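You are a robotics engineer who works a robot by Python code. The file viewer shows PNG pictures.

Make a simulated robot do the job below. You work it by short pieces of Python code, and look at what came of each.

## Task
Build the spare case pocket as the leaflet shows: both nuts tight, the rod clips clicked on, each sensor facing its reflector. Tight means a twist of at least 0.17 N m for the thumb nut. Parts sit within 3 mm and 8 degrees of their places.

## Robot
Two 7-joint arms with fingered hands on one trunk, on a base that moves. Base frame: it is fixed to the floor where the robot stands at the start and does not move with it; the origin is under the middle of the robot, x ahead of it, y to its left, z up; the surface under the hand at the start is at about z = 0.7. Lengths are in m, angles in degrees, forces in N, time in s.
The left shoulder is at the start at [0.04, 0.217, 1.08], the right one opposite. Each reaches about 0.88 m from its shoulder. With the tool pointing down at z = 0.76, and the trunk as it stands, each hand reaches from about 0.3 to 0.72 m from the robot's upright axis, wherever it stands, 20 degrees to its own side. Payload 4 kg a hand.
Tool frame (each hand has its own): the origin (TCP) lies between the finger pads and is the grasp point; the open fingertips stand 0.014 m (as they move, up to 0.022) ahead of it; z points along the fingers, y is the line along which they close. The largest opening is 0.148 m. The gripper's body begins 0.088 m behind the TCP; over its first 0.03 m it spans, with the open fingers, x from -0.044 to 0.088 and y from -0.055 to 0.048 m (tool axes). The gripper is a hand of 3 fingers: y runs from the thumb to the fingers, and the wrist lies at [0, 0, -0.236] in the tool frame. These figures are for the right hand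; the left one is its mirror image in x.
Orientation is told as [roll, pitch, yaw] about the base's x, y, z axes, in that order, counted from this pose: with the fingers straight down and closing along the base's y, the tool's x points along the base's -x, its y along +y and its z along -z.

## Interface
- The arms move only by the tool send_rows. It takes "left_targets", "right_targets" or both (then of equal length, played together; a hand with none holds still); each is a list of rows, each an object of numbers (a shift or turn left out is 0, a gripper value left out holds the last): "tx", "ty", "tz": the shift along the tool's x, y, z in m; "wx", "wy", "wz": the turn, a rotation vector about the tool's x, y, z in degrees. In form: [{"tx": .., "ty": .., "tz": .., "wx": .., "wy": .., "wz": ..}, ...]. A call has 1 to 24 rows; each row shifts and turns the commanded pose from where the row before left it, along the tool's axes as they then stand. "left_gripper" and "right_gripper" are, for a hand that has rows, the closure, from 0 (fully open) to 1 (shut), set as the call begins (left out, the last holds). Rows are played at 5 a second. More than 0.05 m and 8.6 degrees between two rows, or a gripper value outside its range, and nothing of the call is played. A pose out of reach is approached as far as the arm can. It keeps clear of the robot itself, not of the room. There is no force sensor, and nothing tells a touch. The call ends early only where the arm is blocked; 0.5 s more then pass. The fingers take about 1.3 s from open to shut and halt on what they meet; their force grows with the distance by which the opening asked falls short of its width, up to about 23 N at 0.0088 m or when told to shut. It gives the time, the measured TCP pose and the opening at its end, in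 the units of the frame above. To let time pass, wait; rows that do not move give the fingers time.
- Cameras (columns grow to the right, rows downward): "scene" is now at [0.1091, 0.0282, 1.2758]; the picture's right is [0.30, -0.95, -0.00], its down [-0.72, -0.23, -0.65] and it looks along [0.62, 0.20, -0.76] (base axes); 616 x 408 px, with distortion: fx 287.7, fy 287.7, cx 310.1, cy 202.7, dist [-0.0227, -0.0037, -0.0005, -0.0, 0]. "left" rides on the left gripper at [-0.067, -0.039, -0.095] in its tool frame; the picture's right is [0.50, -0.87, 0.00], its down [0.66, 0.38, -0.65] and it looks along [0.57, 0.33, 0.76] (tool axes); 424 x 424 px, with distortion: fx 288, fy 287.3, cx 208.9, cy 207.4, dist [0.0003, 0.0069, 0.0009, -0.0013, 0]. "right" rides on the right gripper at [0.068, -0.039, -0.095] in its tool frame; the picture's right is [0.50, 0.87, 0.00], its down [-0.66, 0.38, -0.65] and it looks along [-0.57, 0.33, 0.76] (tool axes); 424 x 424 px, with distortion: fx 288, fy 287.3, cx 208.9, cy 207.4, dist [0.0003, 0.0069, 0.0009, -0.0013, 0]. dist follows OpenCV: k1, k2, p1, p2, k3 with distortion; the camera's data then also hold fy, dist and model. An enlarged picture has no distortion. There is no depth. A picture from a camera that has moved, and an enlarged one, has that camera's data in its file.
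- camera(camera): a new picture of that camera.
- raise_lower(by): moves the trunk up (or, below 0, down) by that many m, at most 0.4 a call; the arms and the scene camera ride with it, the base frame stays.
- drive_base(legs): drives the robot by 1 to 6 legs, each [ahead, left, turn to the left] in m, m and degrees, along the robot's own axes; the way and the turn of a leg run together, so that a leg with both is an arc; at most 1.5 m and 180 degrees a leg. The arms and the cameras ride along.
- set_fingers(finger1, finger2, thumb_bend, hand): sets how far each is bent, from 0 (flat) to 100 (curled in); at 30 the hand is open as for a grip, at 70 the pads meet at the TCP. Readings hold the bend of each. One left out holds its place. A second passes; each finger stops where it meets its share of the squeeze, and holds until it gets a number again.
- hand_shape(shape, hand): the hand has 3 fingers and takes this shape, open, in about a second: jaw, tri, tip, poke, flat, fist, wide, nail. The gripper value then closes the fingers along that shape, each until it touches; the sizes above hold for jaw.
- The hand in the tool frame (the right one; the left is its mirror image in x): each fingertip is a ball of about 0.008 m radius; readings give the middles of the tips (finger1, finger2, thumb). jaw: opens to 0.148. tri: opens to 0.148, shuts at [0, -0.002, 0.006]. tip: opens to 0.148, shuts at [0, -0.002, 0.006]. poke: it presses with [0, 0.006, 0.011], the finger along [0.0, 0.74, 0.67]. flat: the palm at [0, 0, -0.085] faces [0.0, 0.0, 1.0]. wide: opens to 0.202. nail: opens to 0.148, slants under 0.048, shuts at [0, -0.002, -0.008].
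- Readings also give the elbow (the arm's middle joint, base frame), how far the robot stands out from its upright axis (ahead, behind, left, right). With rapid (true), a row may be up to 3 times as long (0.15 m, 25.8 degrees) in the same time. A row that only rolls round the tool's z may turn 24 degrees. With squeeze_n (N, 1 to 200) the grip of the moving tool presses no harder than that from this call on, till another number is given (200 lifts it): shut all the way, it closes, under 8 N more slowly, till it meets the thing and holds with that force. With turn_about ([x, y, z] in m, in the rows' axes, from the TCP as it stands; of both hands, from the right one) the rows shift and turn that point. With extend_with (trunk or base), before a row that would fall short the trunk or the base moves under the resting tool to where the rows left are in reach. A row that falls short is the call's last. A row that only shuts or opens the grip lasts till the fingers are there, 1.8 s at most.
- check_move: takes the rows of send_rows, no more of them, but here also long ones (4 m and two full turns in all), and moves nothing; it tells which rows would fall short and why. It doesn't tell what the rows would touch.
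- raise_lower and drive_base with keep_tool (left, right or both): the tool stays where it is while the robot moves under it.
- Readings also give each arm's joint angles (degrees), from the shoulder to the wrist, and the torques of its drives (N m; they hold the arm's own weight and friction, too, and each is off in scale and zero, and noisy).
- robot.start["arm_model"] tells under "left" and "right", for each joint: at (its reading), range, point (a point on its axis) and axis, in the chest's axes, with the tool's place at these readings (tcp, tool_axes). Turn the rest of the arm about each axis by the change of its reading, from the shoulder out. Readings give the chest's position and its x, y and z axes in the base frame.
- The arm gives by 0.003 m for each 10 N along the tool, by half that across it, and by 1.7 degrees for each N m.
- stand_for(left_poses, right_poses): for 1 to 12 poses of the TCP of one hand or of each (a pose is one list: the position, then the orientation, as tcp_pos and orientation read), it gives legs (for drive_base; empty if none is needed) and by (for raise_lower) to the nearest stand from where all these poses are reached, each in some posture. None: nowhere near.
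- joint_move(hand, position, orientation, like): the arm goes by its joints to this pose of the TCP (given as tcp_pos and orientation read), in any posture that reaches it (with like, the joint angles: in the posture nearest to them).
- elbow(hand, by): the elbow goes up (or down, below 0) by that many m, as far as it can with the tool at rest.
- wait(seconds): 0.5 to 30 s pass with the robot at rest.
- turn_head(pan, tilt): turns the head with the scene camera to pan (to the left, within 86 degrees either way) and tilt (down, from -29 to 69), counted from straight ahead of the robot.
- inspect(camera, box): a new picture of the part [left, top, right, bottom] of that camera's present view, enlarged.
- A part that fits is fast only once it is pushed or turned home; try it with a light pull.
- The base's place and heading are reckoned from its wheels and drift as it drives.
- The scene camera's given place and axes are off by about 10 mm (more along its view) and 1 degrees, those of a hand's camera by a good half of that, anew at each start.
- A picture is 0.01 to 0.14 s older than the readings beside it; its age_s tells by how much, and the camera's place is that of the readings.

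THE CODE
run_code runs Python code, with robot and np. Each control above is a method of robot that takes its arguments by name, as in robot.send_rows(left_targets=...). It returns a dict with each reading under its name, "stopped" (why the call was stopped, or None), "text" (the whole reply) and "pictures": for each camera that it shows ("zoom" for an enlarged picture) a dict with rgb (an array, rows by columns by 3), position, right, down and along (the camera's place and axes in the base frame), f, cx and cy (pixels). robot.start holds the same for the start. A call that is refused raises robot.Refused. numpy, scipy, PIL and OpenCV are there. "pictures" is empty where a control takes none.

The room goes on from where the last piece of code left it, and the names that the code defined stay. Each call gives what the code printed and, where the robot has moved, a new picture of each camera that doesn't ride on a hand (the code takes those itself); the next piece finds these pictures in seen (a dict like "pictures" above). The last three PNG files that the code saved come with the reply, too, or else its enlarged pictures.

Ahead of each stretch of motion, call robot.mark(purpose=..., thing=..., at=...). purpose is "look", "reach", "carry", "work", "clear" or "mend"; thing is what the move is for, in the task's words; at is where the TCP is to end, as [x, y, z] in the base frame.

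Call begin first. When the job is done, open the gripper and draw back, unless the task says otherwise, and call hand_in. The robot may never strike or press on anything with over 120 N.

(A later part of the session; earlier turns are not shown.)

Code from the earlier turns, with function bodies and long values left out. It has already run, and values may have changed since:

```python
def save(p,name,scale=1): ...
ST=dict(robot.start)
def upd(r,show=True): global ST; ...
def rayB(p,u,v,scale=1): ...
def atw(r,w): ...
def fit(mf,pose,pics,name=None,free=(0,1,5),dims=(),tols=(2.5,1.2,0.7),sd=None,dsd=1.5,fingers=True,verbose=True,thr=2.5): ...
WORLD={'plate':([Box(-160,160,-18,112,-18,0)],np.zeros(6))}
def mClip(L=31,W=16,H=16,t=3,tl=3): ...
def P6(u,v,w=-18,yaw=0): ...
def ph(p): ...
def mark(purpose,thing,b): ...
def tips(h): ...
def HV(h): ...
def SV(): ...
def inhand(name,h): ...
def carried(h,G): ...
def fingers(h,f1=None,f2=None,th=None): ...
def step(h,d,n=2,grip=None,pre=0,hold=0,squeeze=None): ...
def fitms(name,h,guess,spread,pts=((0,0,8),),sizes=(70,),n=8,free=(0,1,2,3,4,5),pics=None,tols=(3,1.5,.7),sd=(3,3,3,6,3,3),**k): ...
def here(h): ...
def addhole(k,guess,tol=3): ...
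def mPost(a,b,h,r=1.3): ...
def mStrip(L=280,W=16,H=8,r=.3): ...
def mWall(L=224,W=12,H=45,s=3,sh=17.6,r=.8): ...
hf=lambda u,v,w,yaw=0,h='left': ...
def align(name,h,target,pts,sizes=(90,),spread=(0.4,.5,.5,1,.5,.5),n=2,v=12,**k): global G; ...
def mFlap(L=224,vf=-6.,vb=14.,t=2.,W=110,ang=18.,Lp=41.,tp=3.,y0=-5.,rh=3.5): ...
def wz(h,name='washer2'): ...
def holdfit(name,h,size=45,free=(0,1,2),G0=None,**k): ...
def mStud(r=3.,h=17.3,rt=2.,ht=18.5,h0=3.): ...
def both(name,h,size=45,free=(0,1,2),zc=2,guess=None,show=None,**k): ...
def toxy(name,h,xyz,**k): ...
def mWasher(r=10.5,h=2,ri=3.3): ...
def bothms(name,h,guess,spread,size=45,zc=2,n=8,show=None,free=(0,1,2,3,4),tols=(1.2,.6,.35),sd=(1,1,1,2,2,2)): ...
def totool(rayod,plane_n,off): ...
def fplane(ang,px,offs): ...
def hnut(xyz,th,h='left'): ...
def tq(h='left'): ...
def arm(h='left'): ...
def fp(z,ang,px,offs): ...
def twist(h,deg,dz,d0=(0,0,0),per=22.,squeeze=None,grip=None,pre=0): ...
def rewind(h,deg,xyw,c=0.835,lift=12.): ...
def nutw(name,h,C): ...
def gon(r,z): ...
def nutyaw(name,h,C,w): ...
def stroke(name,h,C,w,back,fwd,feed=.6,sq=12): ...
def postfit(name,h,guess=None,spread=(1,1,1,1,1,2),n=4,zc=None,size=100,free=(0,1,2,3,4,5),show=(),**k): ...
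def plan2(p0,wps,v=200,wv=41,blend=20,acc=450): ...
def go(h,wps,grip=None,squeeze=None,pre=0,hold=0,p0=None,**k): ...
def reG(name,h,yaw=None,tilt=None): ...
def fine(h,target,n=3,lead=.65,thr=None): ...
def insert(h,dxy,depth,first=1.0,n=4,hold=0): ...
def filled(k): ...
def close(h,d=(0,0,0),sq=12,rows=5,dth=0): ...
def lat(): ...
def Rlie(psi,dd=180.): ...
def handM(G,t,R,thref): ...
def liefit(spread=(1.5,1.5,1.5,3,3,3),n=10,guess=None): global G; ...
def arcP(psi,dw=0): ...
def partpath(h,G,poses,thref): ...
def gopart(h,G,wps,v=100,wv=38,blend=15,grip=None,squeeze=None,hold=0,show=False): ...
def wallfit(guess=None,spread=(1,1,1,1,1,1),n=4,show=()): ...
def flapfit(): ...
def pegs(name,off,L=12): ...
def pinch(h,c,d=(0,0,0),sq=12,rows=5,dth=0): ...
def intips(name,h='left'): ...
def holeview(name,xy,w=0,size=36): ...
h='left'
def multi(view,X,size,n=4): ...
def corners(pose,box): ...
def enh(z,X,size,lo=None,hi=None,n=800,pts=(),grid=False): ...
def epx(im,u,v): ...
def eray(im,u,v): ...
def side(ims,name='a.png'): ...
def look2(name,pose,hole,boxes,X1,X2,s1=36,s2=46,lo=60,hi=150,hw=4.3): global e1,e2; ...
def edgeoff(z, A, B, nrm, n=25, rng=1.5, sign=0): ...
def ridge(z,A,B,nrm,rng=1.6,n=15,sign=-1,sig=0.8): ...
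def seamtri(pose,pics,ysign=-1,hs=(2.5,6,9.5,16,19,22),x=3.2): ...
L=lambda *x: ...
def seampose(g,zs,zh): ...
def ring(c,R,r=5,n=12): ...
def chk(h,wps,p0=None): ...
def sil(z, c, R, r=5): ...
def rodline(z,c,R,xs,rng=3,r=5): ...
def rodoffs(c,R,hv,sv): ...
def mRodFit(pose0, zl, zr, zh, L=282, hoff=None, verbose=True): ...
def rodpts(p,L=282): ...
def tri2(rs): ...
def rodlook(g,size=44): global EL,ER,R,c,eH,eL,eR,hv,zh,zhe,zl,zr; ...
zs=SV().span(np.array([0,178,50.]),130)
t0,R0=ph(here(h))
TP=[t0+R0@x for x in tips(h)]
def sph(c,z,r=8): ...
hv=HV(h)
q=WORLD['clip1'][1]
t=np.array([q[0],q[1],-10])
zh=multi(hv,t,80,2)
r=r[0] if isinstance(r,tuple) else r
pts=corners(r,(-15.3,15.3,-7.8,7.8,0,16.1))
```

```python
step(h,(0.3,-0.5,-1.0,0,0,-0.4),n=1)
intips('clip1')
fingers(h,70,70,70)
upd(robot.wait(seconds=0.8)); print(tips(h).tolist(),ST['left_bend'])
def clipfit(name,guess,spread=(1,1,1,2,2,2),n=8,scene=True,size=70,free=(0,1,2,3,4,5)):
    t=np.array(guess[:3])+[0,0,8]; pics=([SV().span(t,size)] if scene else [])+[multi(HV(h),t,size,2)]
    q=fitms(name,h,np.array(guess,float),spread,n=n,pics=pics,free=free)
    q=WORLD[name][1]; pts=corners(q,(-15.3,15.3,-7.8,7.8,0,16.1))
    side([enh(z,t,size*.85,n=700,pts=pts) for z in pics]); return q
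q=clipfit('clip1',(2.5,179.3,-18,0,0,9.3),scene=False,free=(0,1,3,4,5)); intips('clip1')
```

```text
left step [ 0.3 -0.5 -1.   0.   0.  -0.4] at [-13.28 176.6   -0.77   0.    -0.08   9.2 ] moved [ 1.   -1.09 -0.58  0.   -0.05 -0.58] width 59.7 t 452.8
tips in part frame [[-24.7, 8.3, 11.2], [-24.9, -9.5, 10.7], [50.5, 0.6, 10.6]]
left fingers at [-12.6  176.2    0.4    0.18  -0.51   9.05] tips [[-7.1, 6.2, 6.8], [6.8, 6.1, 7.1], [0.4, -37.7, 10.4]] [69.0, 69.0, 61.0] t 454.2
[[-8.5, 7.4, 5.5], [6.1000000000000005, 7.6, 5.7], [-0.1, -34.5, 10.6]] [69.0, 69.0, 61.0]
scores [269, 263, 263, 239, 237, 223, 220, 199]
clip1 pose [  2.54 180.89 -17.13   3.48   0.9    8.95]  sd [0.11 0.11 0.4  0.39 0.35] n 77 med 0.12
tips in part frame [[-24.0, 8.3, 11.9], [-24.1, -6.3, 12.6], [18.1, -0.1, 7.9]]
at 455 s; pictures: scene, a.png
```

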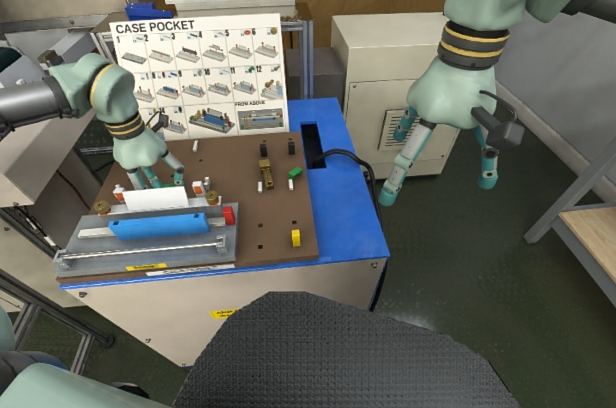

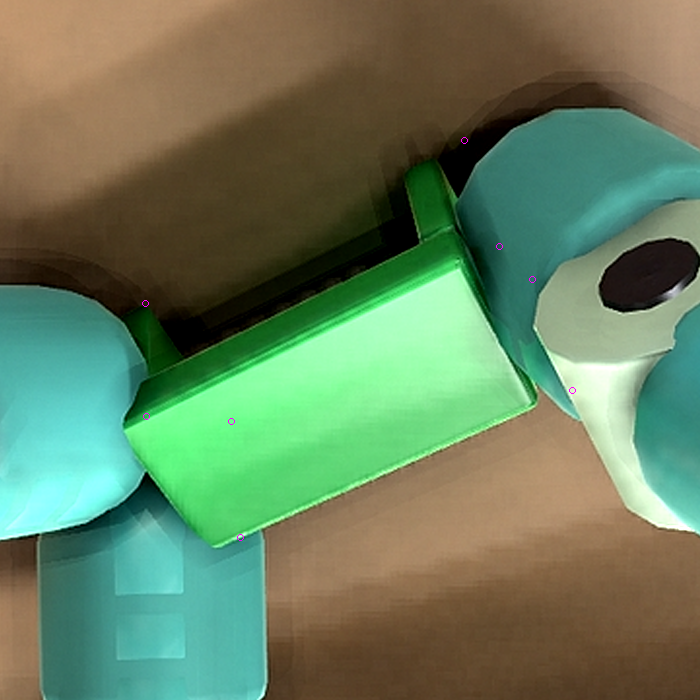

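```python
q=clipfit('clip1',(-0.2,179.2,-18,0,0,9.3),scene=False,free=(0,1,2,3,4,5),n=14); intips('clip1')
```

```text
scores [393, 378, 377, 376, 374, 372, 369, 368, 368, 368, 367, 365, 362, 313]
clip1 pose [  0.04 181.36 -16.09   4.28  -1.07   9.6 ]  sd [0.09 0.27 0.31 0.42 0.31 0.3 ] n 91 med 0.14
tips in part frame [[-21.1, 7.8, 11.6], [-21.3, -6.8, 12.5], [20.7, -1.2, 6.2]]
at 455 s; pictures: a.png
```

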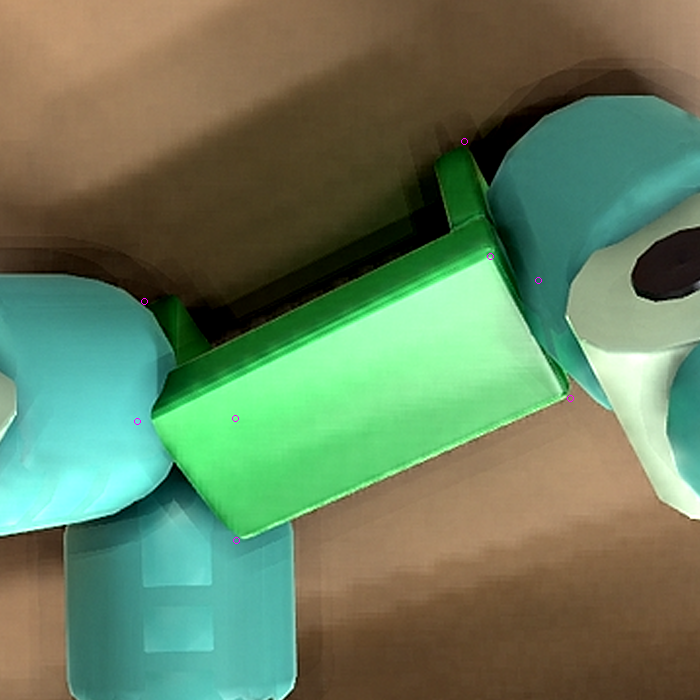

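```python
sv=SV(); z=sv.full
for uv in [(35,207),(0,208),(0,178)]:
    r=rayB(z,*uv); print(uv,[atw(r,w).round(0).tolist() for w in (50,100,150,190)])
WORLD['clip1']=(WORLD['clip1'][0],np.array([0.2,180.2,-17.3,2.5,-0.5,9.5]))
G=inhand('clip1',h)
W=[(0,180,10,1,0,10),(-12,165,90,0,0,22),(-125,20,92,0,0,85),(-140,0,36,0,0,92)]
gopart(h,G,W,v=[90,170,200,110],blend=[12,30,25],show='only')
save(z,'a.png',2)
```

```text
(35, 207) [[-214.0, 99.0, 50.0], [-154.0, 49.0, 100.0], [-94.0, -1.0, 150.0], [-46.0, -41.0, 190.0]]
(0, 208) [[-285.0, 104.0, 50.0], [-216.0, 54.0, 100.0], [-147.0, 3.0, 150.0], [-92.0, -37.0, 190.0]]
(0, 178) [[-337.0, 194.0, 50.0], [-262.0, 132.0, 100.0], [-186.0, 71.0, 150.0], [-126.0, 21.0, 190.0]]
[[ -13.6  177.5   11.3   -0.4   -0.2    9.5]
 [ -14.3  176.5   31.6   -1.3    0.    10.5]
 [ -18.4  170.2   62.1   -1.8   -0.1   14.9]
 [ -23.9  161.8   92.5   -2.1   -0.3   20.1]
 [ -34.3  146.2  106.7   -2.2   -0.6   27.2]
 [ -46.1  128.5  108.9   -2.2   -0.9   34.4]
 [ -57.9  110.5  109.1   -2.    -1.2   41.6]
 [ -69.7   92.7  109.3   -1.9   -1.4   48.8]
 [ -81.2   75.1  109.6   -1.7   -1.6   56. ]
 [ -92.7   57.6  109.8   -1.5   -1.8   63.2]
 [-104.    40.3  110.    -1.2   -2.    70.4]
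 [-115.3   23.2  110.1   -1.    -2.1   77.6]
 [-126.7    6.   101.7   -0.7   -2.2   84.7]
 [-133.1   -3.6   82.8   -0.5   -2.3   88.3]
 [-137.6  -10.4   63.9   -0.5   -2.3   90.6]
 [-139.8  -13.8   54.5   -0.4   -2.3   91.8]]
at 455 s; pictures: scene, a.png
```

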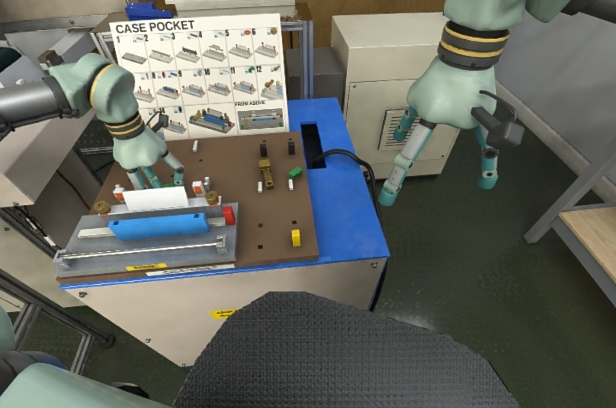

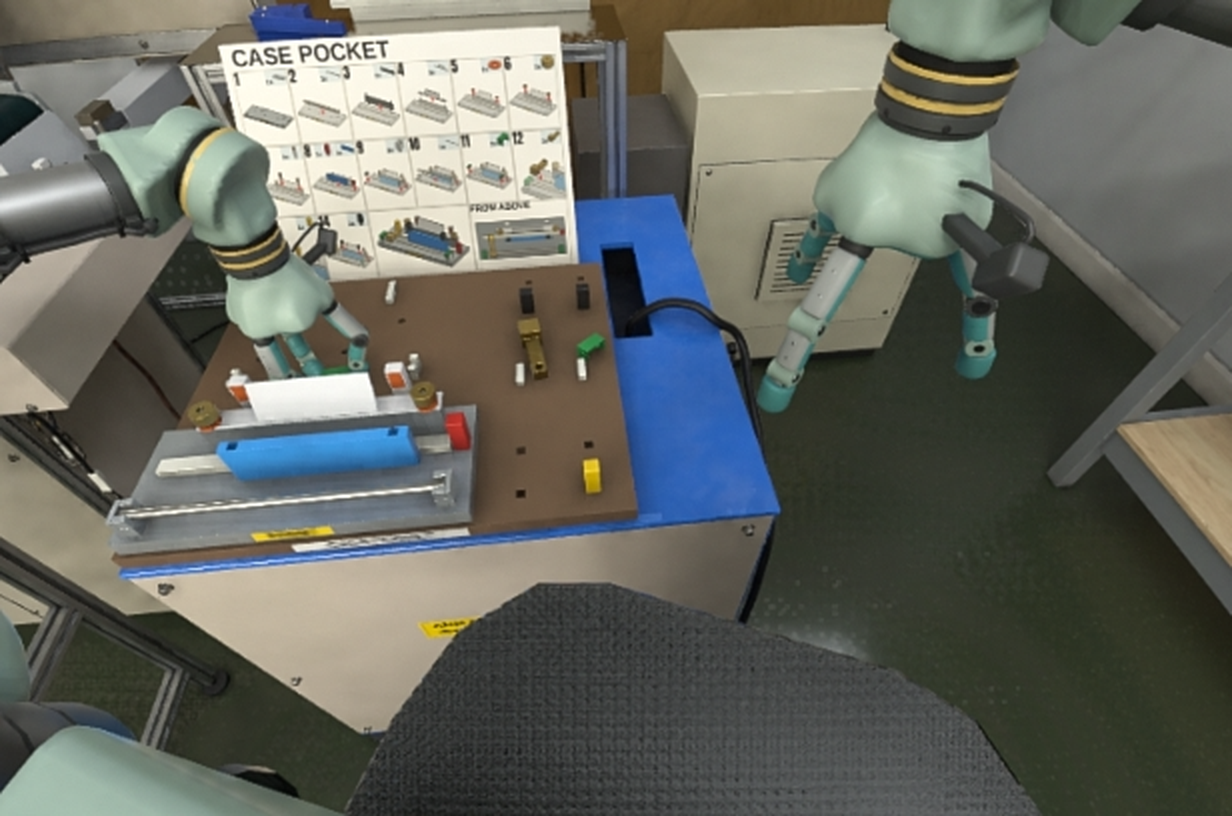

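```python
mark('carry','rod clip',(-140,-14,33))
gopart(h,G,W,v=[90,170,200,110],blend=[12,30,25])
g=carried(h,G); print(g,tips(h).tolist())
q=clipfit('clip1',g,n=14); intips('clip1')
```

```text
left 16 rows, at [-139.25  -14.91   53.25   -0.68   -1.62   91.55] err [ 0.58 -1.15 -1.23 -0.27  0.68 -0.27] width 26.9 t 458.8 j [116.5, 112.7, -99.3, 126.7, -139.3, 137.5, -10.4] elbow [-291. -239.  204.] tq [1.0, -7.36, 6.69, 0.22, -0.1, 0.01, 0.02] None
[-139.5705   -1.2294   34.7066   -0.2611    0.6807   91.7233] [[-6.6, 7.7, 6.8], [6.1000000000000005, 7.6, 5.7], [-0.1, -34.5, 10.6]]
scores [544, 544, 544, 532, 530, 528, 527, 526, 525, 455, 397, 394, 370, 300]
clip1 pose [-140.2    -1.35   35.88   -1.88   -1.16   91.81]  sd [0.09 0.05 0.05 0.23 0.29 0.2 ] n 130 med 0.09
tips in part frame [[-21.7, 5.7, 9.9], [-21.7, -7.0, 11.1], [20.5, -1.0, 7.0]]
at 459 s; pictures: scene, a.png
```

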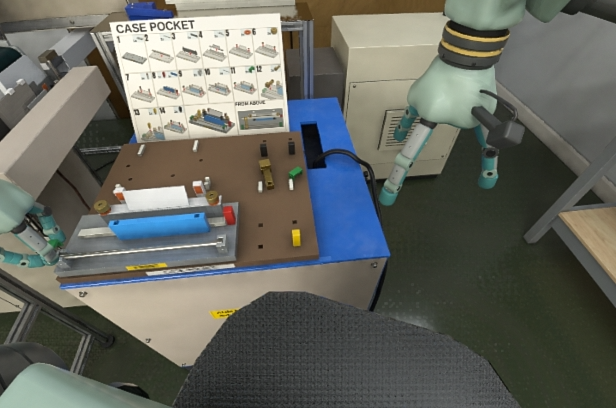

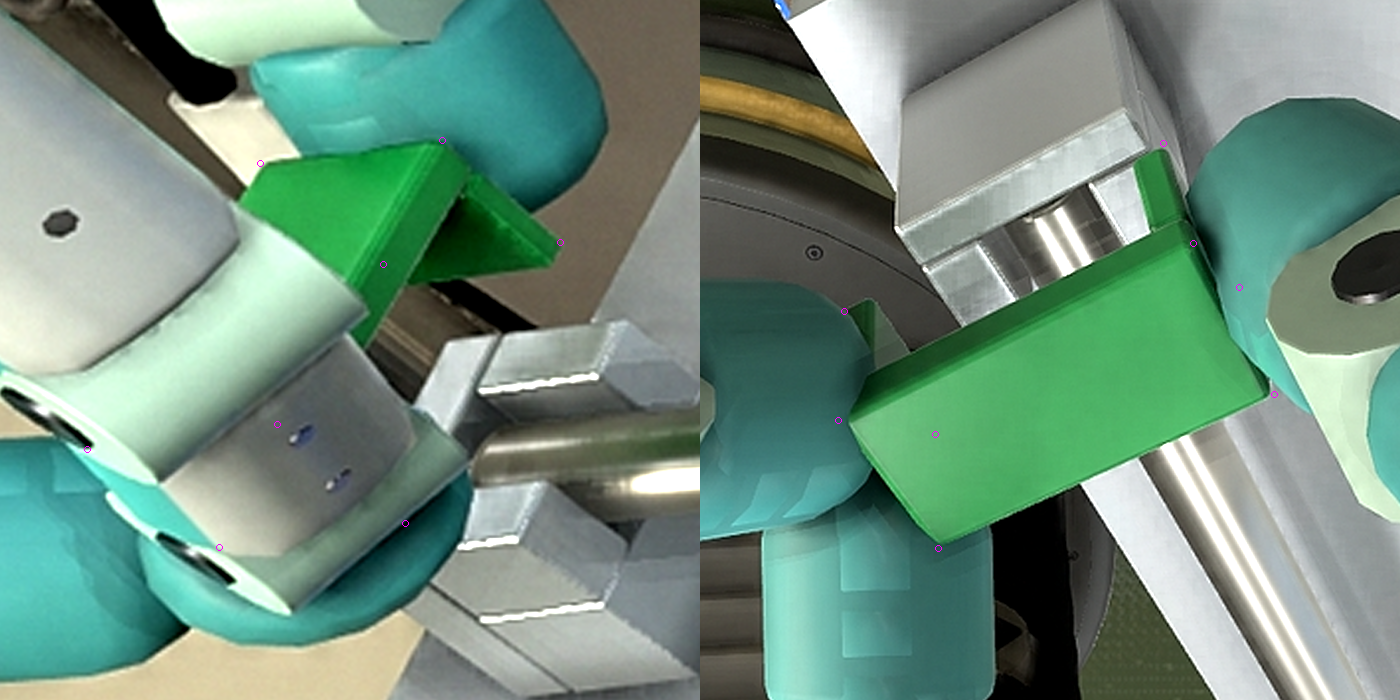

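```python
X=np.array([-140,0,34.]); sv=SV(); hv=HV(h)
zs=multi(sv,X,60,3); zh=multi(hv,X,56,3)
rH=fit(WORLD['holder1'][0],P6(-140,0,0,182),[zs,zh],name='holder1',free=(0,1,5))
for z in (zs,zh): fit(WORLD['holder1'][0],P6(-140,0,0,182),[z],name='holder1',free=(0,1,5))
rH=rH[0] if isinstance(rH,tuple) else rH
print(hv.d)
pts=corners(q,(-15.3,15.3,-7.8,7.8,0,16.1))+corners(q,(-12.5,12.5,-7.8,7.8,0,11.8))+corners(rH,(-8,8,-12,12,26,26))
e1=enh(zs,X+[0,3,4],46,n=750,pts=pts); e2=enh(zh,X+[-2,0,4],46,n=750,pts=pts); side([e1,e2])
r=fit(mClip,q,[zs,zh],name='clip1',free=(0,1,2,3,4,5),dims=(30.6,15.6,16.1,4.3,2.8))
```

```text
holder1 pose [-139.8    -0.23    0.      0.      0.    182.34]  sd [0.03 0.02 0.13] n 252 med 0.12
holder1 pose [-139.83   -0.13    0.      0.      0.    182.14]  sd [0.05 0.05 0.24] n 123 med 0.18
holder1 pose [-139.8    -0.23    0.      0.      0.    182.34]  sd [0.03 0.02 0.18] n 129 med 0.07
[ 0.0009  0.0004 -0.0001 -0.     -0.0002  0.0001]
clip1 pose [-140.08   -1.39   36.19   -2.61   -2.16   91.34] dims [30.8  15.35 16.02  4.41  3.08] sd [0.1  0.04 0.15 0.23 0.35 0.21 0.1  0.08 0.16 0.11 0.07] n 133 med 0.06
at 459 s; pictures: a.png
```

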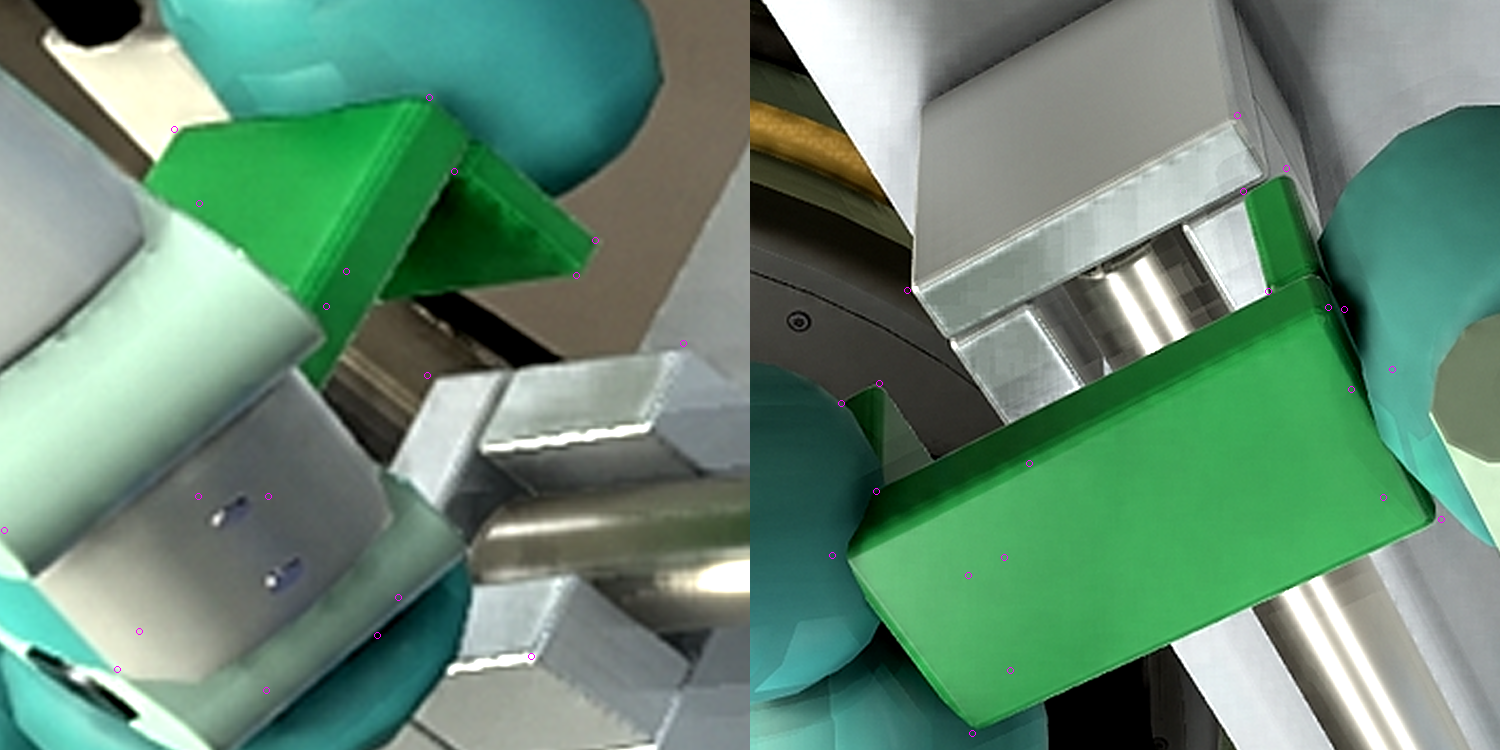

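```python
CL=(30.8,15.4,16.0,4.4,3.05)
for k in ('clip1','clip2'): WORLD[k]=(mClip(*CL),WORLD[k][1])
WORLD['holder1']=(WORLD['holder1'][0],P6(-139.8,-0.22,0,182.3))
WORLD['clip1']=(WORLD['clip1'][0],np.array([-140.1,-1.38,36.1,-2.3,-1.7,91.5]))
G=inhand('clip1',h)
gopart(h,G,[(-139.8,-0.22,28.8,0,0,92.3)],v=20,wv=8)
g=carried(h,G); print(g,tips(h).tolist())
def cliplook(name,hold,g,fitit=True,n=3):
    global zs,zh,e1,e2
    X=np.array(g[:3])+[0,0,4]; zs=multi(SV(),X,60,n); zh=multi(HV(h),X,56,n)
    WORLD[name]=(WORLD[name][0],np.array(g,float))
    rH=fit(WORLD[hold][0],WORLD[hold][1],[zs,zh],name=hold,free=(0,1,5)); rH=rH[0] if isinstance(rH,tuple) else rH
    q=np.array(g,float)
    if fitit:
        q=fit(WORLD[name][0],g,[zs,zh],name=name,free=(0,1,2,3,4,5)); q=q[0] if isinstance(q,tuple) else q
    WORLD[name]=(WORLD[name][0],q)
    pts=corners(q,(-15.4,15.4,-7.7,7.7,0,16))+corners(q,(-12.35,12.35,-7.7,7.7,0,11.6))+corners(rH,(-8,8,-12,12,26,26))
    e1=enh(zs,X+[0,0,2],46,n=750,pts=pts); e2=enh(zh,X+[0,0,2],46,n=750,pts=pts); side([e1,e2]); return q,rH
q,rH=cliplook('clip1','holder1',g)
```

```text
left 2 rows, at [-138.47  -14.65   46.02    1.51    0.16   92.59] err [-0.22 -0.24  0.67 -0.11  0.06  0.26] width 26.9 t 459.7 j [114.6, 113.6, -99.9, 129.5, -139.3, 132.4, -5.0] elbow [-290. -244.  208.] tq [0.63, -6.48, 6.57, 0.51, 0.02, 0.0, -0.02] None
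[-140.0982   -0.4967   29.4393   -0.1129    0.054    92.5568] [[-6.6, 7.7, 6.8], [6.1000000000000005, 7.6, 5.7], [-0.1, -34.5, 10.6]]
holder1 pose [-139.56   -0.15    0.      0.      0.    180.75]  sd [0.03 0.03 0.16] n 189 med 0.17
clip1 pose [-140.07   -0.55   29.37   -0.37   -0.08   92.47]  sd [0.09 0.04 0.05 0.22 0.3  0.18] n 124 med 0.06
at 460 s; pictures: scene, a.png
```

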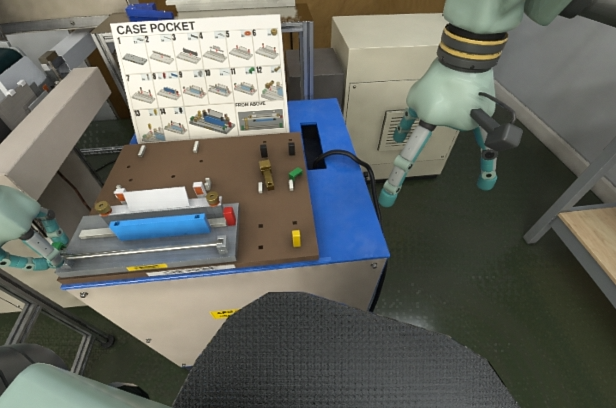

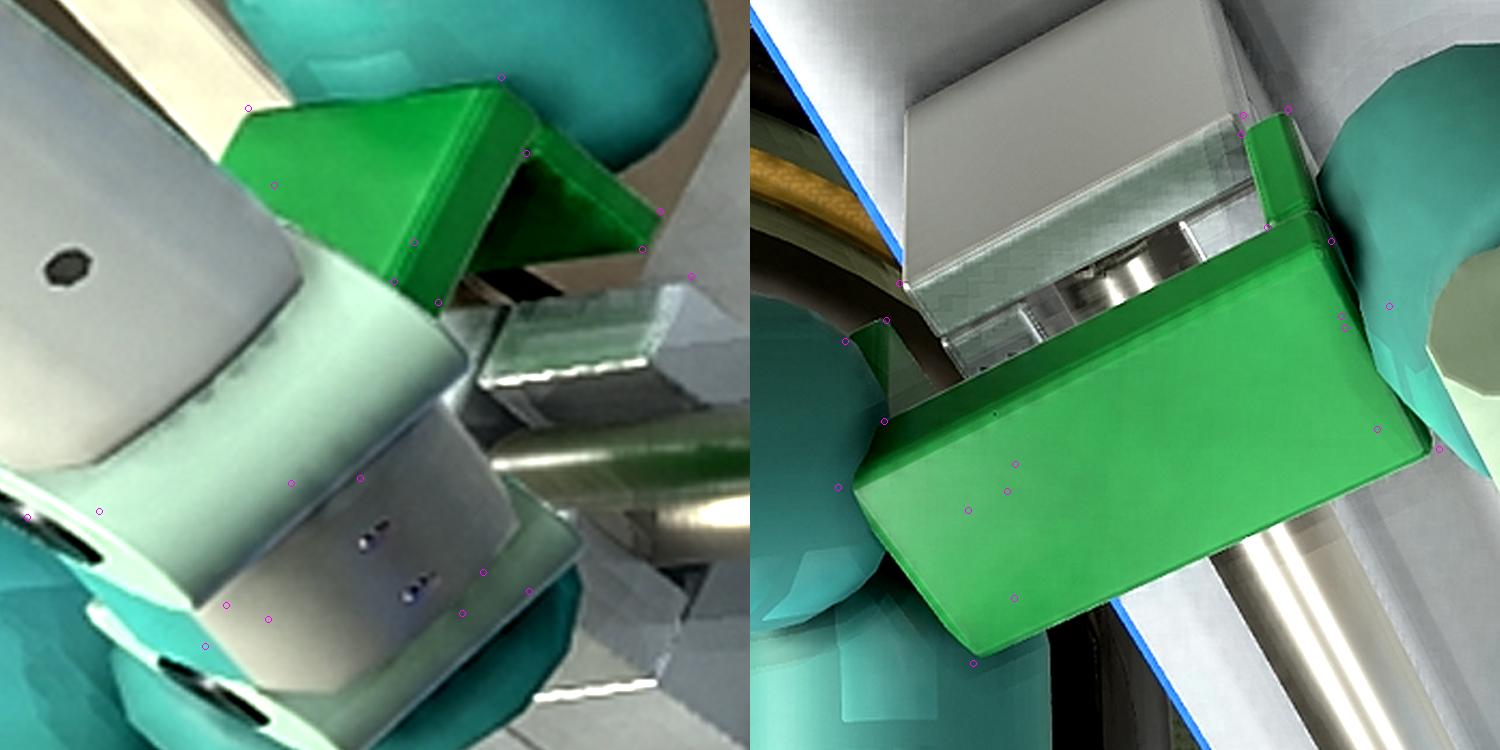

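```python
G=inhand('clip1',h)
insert(h,(0.3,0.33),7.5,first=1.2,n=4)
g=carried(h,G); print(g)
q,rH=cliplook('clip1','holder1',g)
```

```text
insert moved [ 0.24  1.08 -7.91 -0.01 -0.04 -0.19] of (0.3, 0.33) 7.5 tips [[-6.6, 7.7, 6.8], [6.1, 7.6, 5.7], [-0.1, -34.5, 10.6]] chest [0.1237, -0.2126, 0.9978] tq [0.94, -6.6, 6.43, 0.24, -0.14, -0.12, -0.04] None
[-139.7819    0.5878   21.5001   -0.3376   -0.1117   92.2924]
holder1 pose [-139.87    0.15    0.      0.      0.    181.94]  sd [0.03 0.03 0.17] n 154 med 0.10
clip1 pose [-139.9     0.55   21.63   -0.55    0.     92.32]  sd [0.09 0.06 0.06 0.3  0.31 0.19] n 117 med 0.07
at 462 s; pictures: scene, a.png
```

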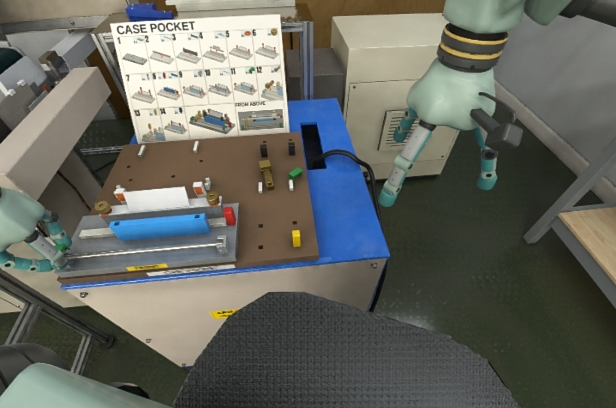

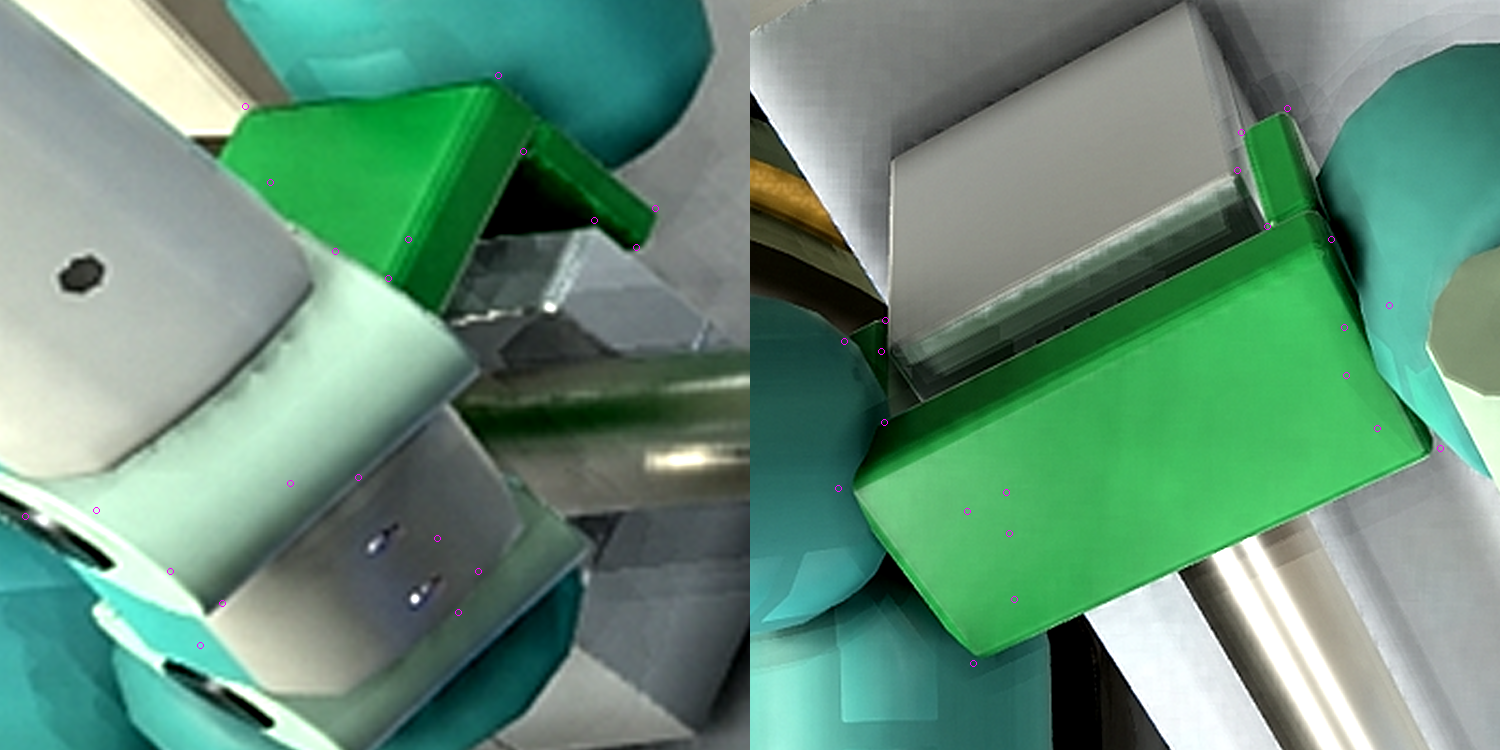

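```python
mark('work','rod clip',(-138.4,-14,30))
t0_=np.array(ST['left_joint torques'])
step(h,(0,-0.45,-7.6),n=4)
g=carried(h,G); print(g,tips(h).tolist(),np.array(ST['left_joint torques'])-t0_)
q,rH=cliplook('clip1','holder1',g)
```

```text
left step [ 0.   -0.45 -7.6   0.    0.    0.  ] at [-137.81  -14.18   31.85    1.57    0.17   92.42] moved [ 0.43 -0.66 -6.3   0.03  0.05  0.01] width 27.2 t 462.8
[-139.3718   -0.0628   15.2129   -0.3042   -0.0587   92.299 ] [[-6.6, 7.7, 6.8], [6.1000000000000005, 7.6, 5.7], [-0.1, -34.5, 10.6]] [-0.6  -0.23 -0.56  0.1   0.21  0.11  0.04]
holder1 pose [-139.59   -0.03    0.      0.      0.    180.7 ]  sd [0.05 0.04 0.25] n 106 med 0.19
clip1 pose [-139.76   -0.01   15.75   -0.92    0.15   92.18]  sd [0.09 0.05 0.05 0.26 0.31 0.19] n 129 med 0.09
at 463 s; pictures: scene, a.png
```

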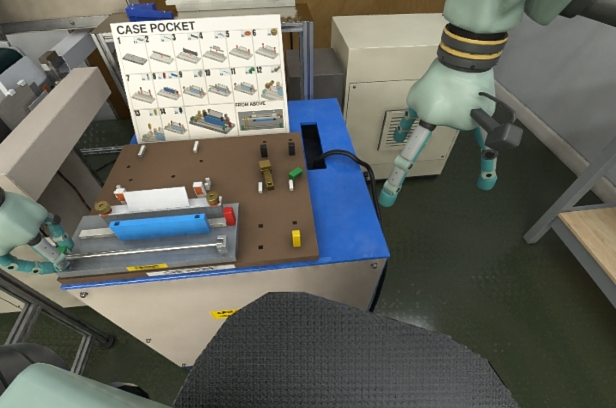

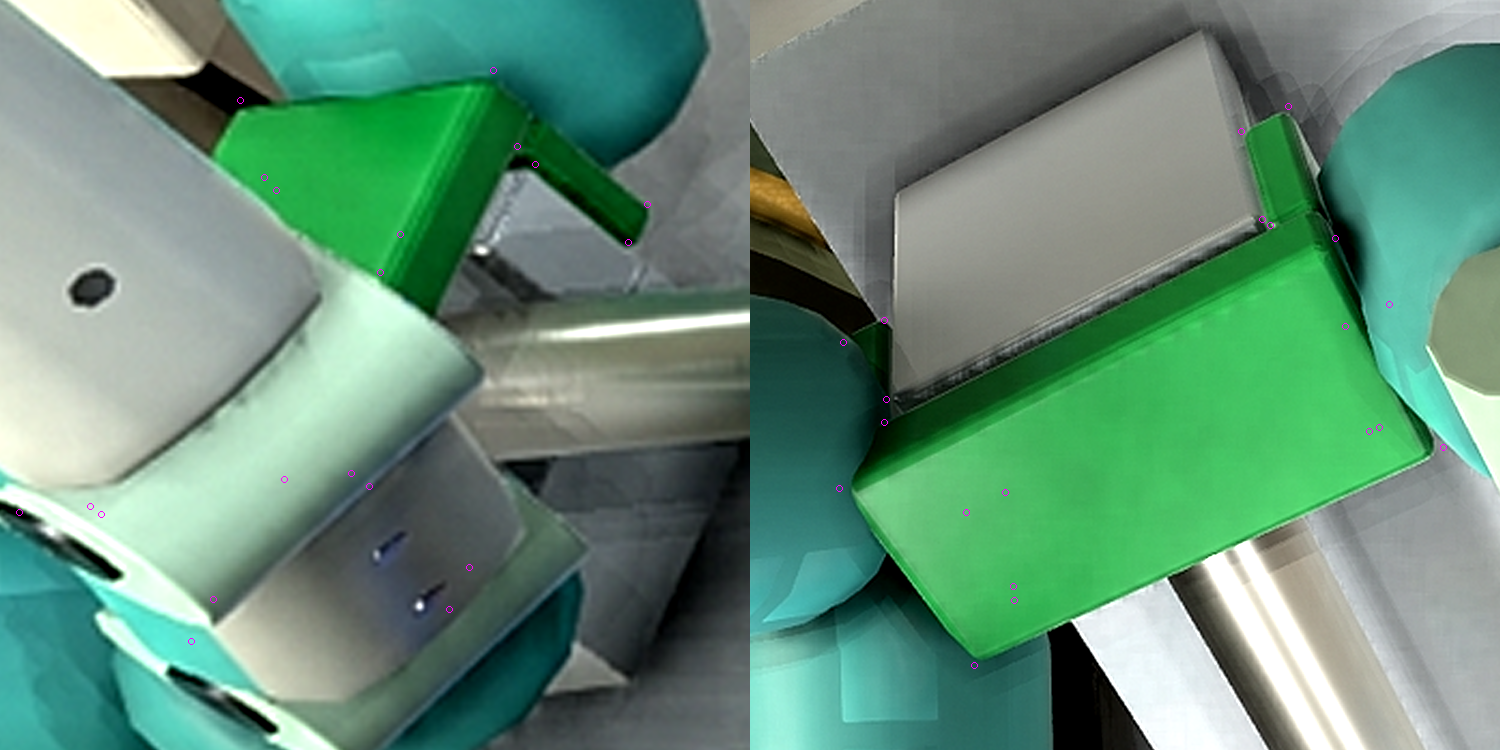

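```python
step(h,(-0.2,0,-4.0),n=4)
g=carried(h,G); print(g,tips(h).tolist(),np.array(ST['left_joint torques'])-t0_)
q,rH=cliplook('clip1','holder1',np.r_[-139.8,0,14.8,g[3:]])
```

```text
left step [-0.2  0.  -4.   0.   0.   0. ] at [-137.94  -14.04   30.06    1.92    0.23   92.46] moved [-0.13  0.15 -1.79  0.35  0.05  0.05] width 27.1 t 463.9
[-139.5278    0.1837   13.5145    0.0488   -0.0058   92.3446] [[-6.6, 7.7, 6.8], [6.4, 6.8, 4.8], [-0.1, -34.5, 10.6]] [-2.12  0.57 -2.23 -0.46  0.14  0.01 -0.04]
holder1 pose [-139.57   -0.07    0.      0.      0.    181.48]  sd [0.04 0.04 0.25] n 99 med 0.18
clip1 pose [-140.07    0.16   14.74   -0.69    0.91   91.99]  sd [0.1  0.06 0.06 0.31 0.32 0.21] n 118 med 0.07
at 464 s; pictures: scene, a.png
```

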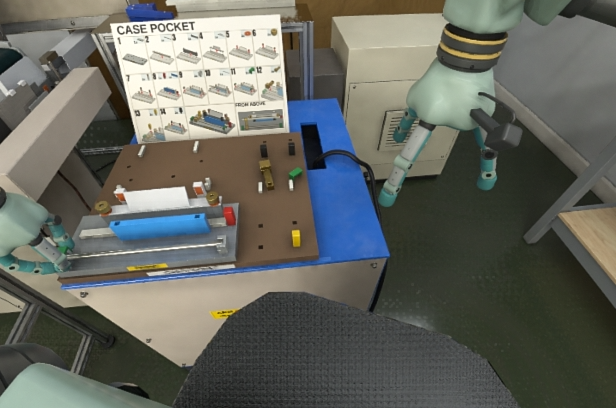

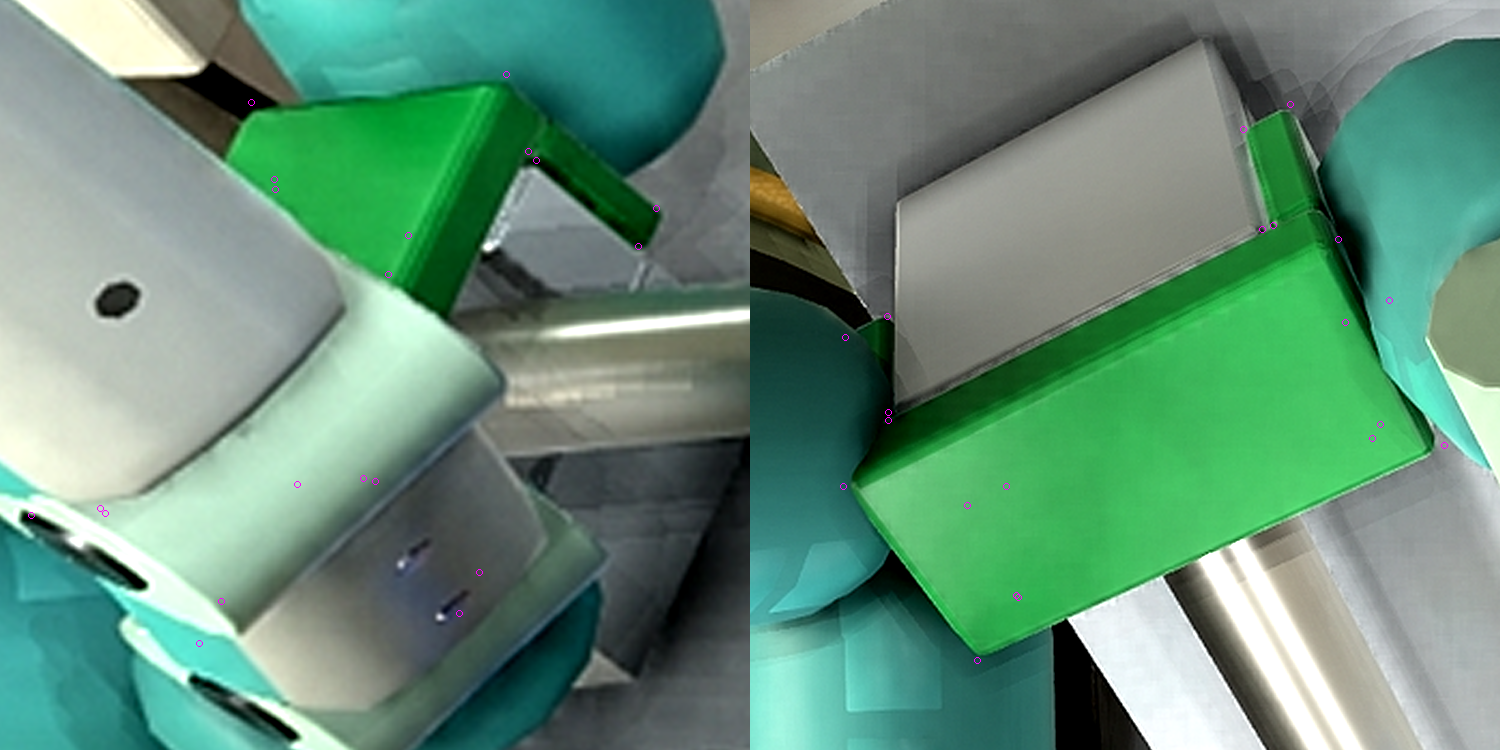

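```python
zs0,zh0=zs,zh
step(h,(0,0,6.8),n=3)
g=carried(h,G); print(g,tips(h).tolist(),np.array(ST['left_joint torques'])-t0_)
X=np.array([-140,0,16.]); zs=multi(SV(),X,60,3); zh=multi(HV(h),X,60,3)
q=fit(WORLD['clip1'][0],g,[zs,zh],name='clip1',free=(0,1,2,3,4,5))
for w0 in (0,2.5):
    fit(WORLD['holder1'][0],P6(-139.8,0,w0,182),[zs,zh],name='holder1',free=(0,1,2,5))
side([enh(zs0,X,50,n=500),enh(zs,X,50,n=500)],'b.png')
side([enh(zh0,X+[-4,0,-2],50,n=700),enh(zh,X+[-4,0,-2],50,n=700)])
```

```text
left step [0.  0.  6.8 0.  0.  0. ] at [-137.81  -13.89   32.78    1.64    0.1    92.44] moved [ 0.13  0.15  2.71 -0.29 -0.13 -0.02] width 27.1 t 464.8
[-139.3539    0.2464   16.1511   -0.239    -0.1342   92.3191] [[-6.6, 7.7, 6.8], [6.4, 6.8, 4.8], [-0.1, -34.5, 10.6]] [-1.06 -1.02  0.85  0.49  0.24  0.28 -0.04]
clip1 pose [-139.64    0.3    16.4    -0.48    0.86   92.5 ]  sd [0.1  0.06 0.05 0.27 0.32 0.2 ] n 116 med 0.04
holder1 pose [-139.46    0.06    1.96    0.      0.    180.91]  sd [0.04 0.04 0.07 0.28] n 99 med 0.25
holder1 pose [-139.45    0.06    1.97    0.      0.    180.85]  sd [0.04 0.04 0.07 0.28] n 99 med 0.25
at 465 s; pictures: scene, b.png, a.png
```

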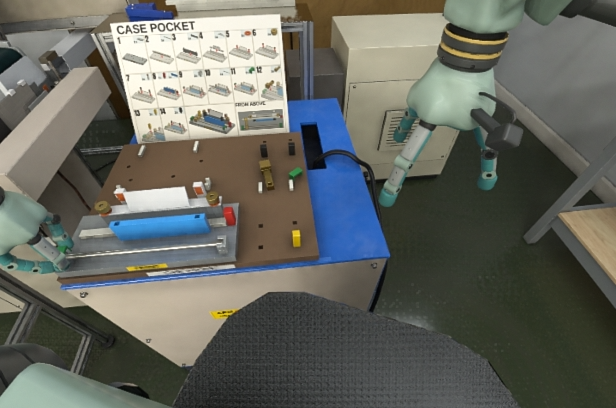

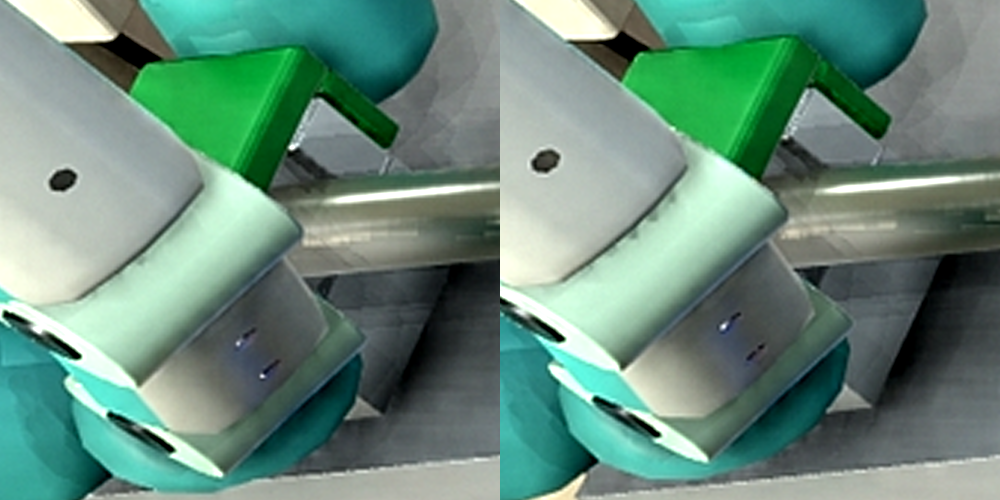

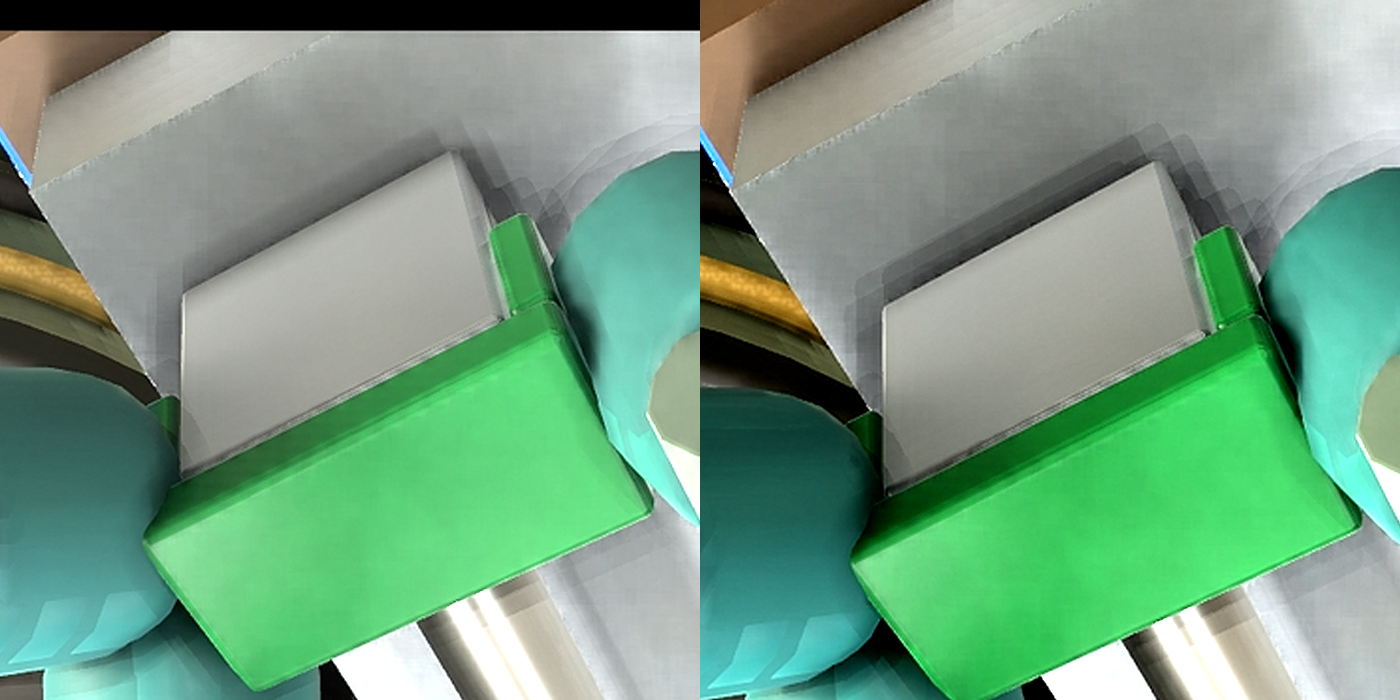

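```python
step(h,(-0.3,-0.1,-4.2),n=2)
g=carried(h,G); print(g)
mark('clear','rod clip',(-138,-14,80))
fingers(h,65,65,48)
print(tips(h).tolist())
X=np.array([-140,0,16.]); zs=multi(SV(),X,60,3); zh=multi(HV(h),X,60,3)
WORLD['clip1']=(WORLD['clip1'][0],P6(-140,0,14.5,92))
q=fit(WORLD['clip1'][0],P6(-140,0,14.5,92),[zs,zh],name='clip1',free=(0,1,2,3,4,5))
fit(WORLD['holder1'][0],P6(-139.8,0,0,182),[zs,zh],name='holder1',free=(0,1,2,5))
side([enh(zs,X,60,n=700),enh(zh,X+[-2,0,0],60,n=700)])
```

```text
left step [-0.3 -0.1 -4.2  0.   0.   0. ] at [-138.21  -14.05   30.56    1.63    0.06   92.41] moved [-0.4  -0.16 -2.22 -0.01 -0.04 -0.03] width 27.1 t 465.5
[-139.7393    0.0847   13.9313   -0.2492   -0.1715   92.2921]
left fingers at [-138.6   -13.7    29.42    1.54    0.13   92.41] tips [[-14.8, 9.7, 6.3], [15.4, 8.6, 6.2], [-0.3, -48.3, 6.1]] [65.0, 65.0, 48.0] t 466.9
[[-14.8, 9.700000000000001, 6.3], [15.4, 8.6, 6.2], [-0.3, -48.300000000000004, 6.1000000000000005]]
clip1 pose [-139.57   -0.03   14.35   -0.73   -0.1    91.77]  sd [0.09 0.05 0.07 0.22 0.32 0.17] n 175 med 0.08
holder1 pose [-140.58    0.67    2.13    0.      0.    181.33]  sd [0.16 0.1  0.31 0.38] n 61 med 0.13
at 467 s; pictures: scene, a.png
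```

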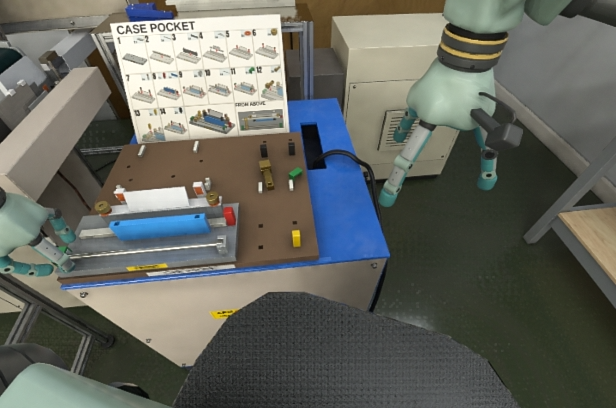

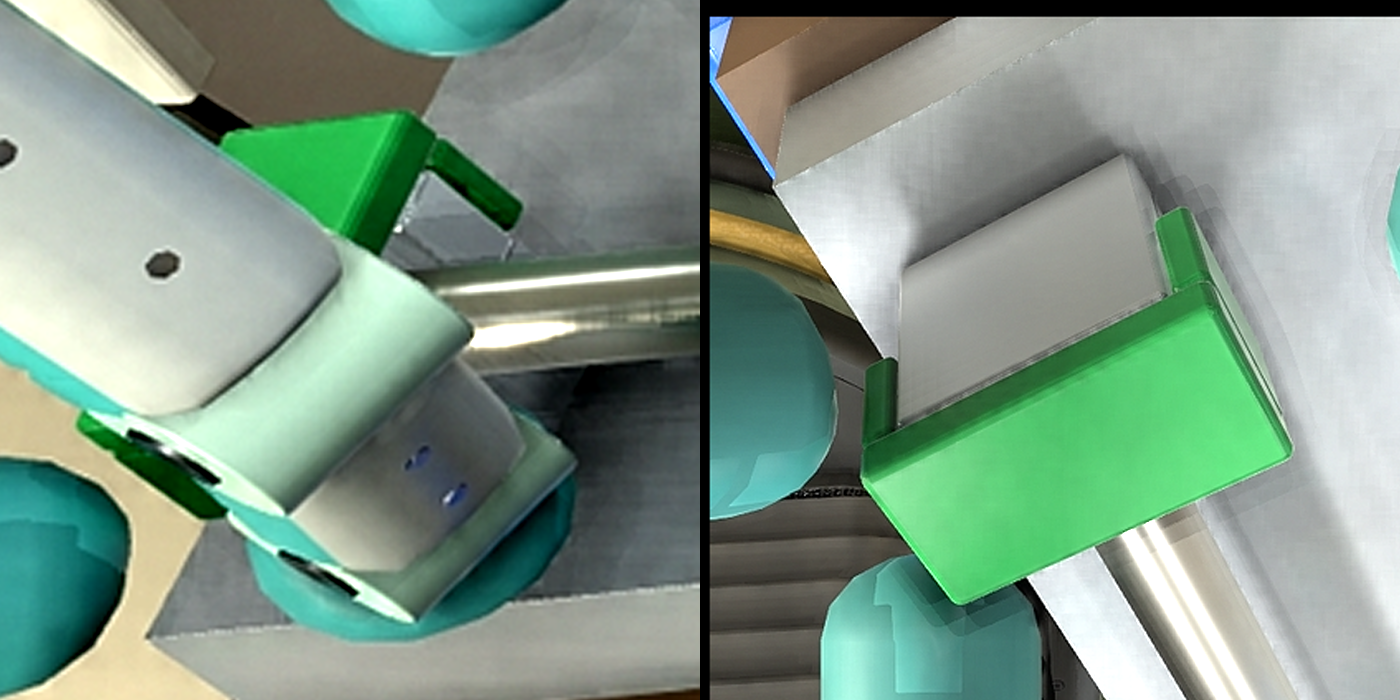

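```python
WORLD['clip1']=(WORLD['clip1'][0],P6(-139.7,0,14.4,92))
X=np.array([350,250,0.]); zs=SV().span(X,200); rv=HV('right'); zr=rv.span(X,200)
e1=enh(zs,X,200,0,255,n=700); e2=enh(zr,X,200,0,255,n=700); side([e1,e2])
```

```text
at 467 s; pictures: a.png
```

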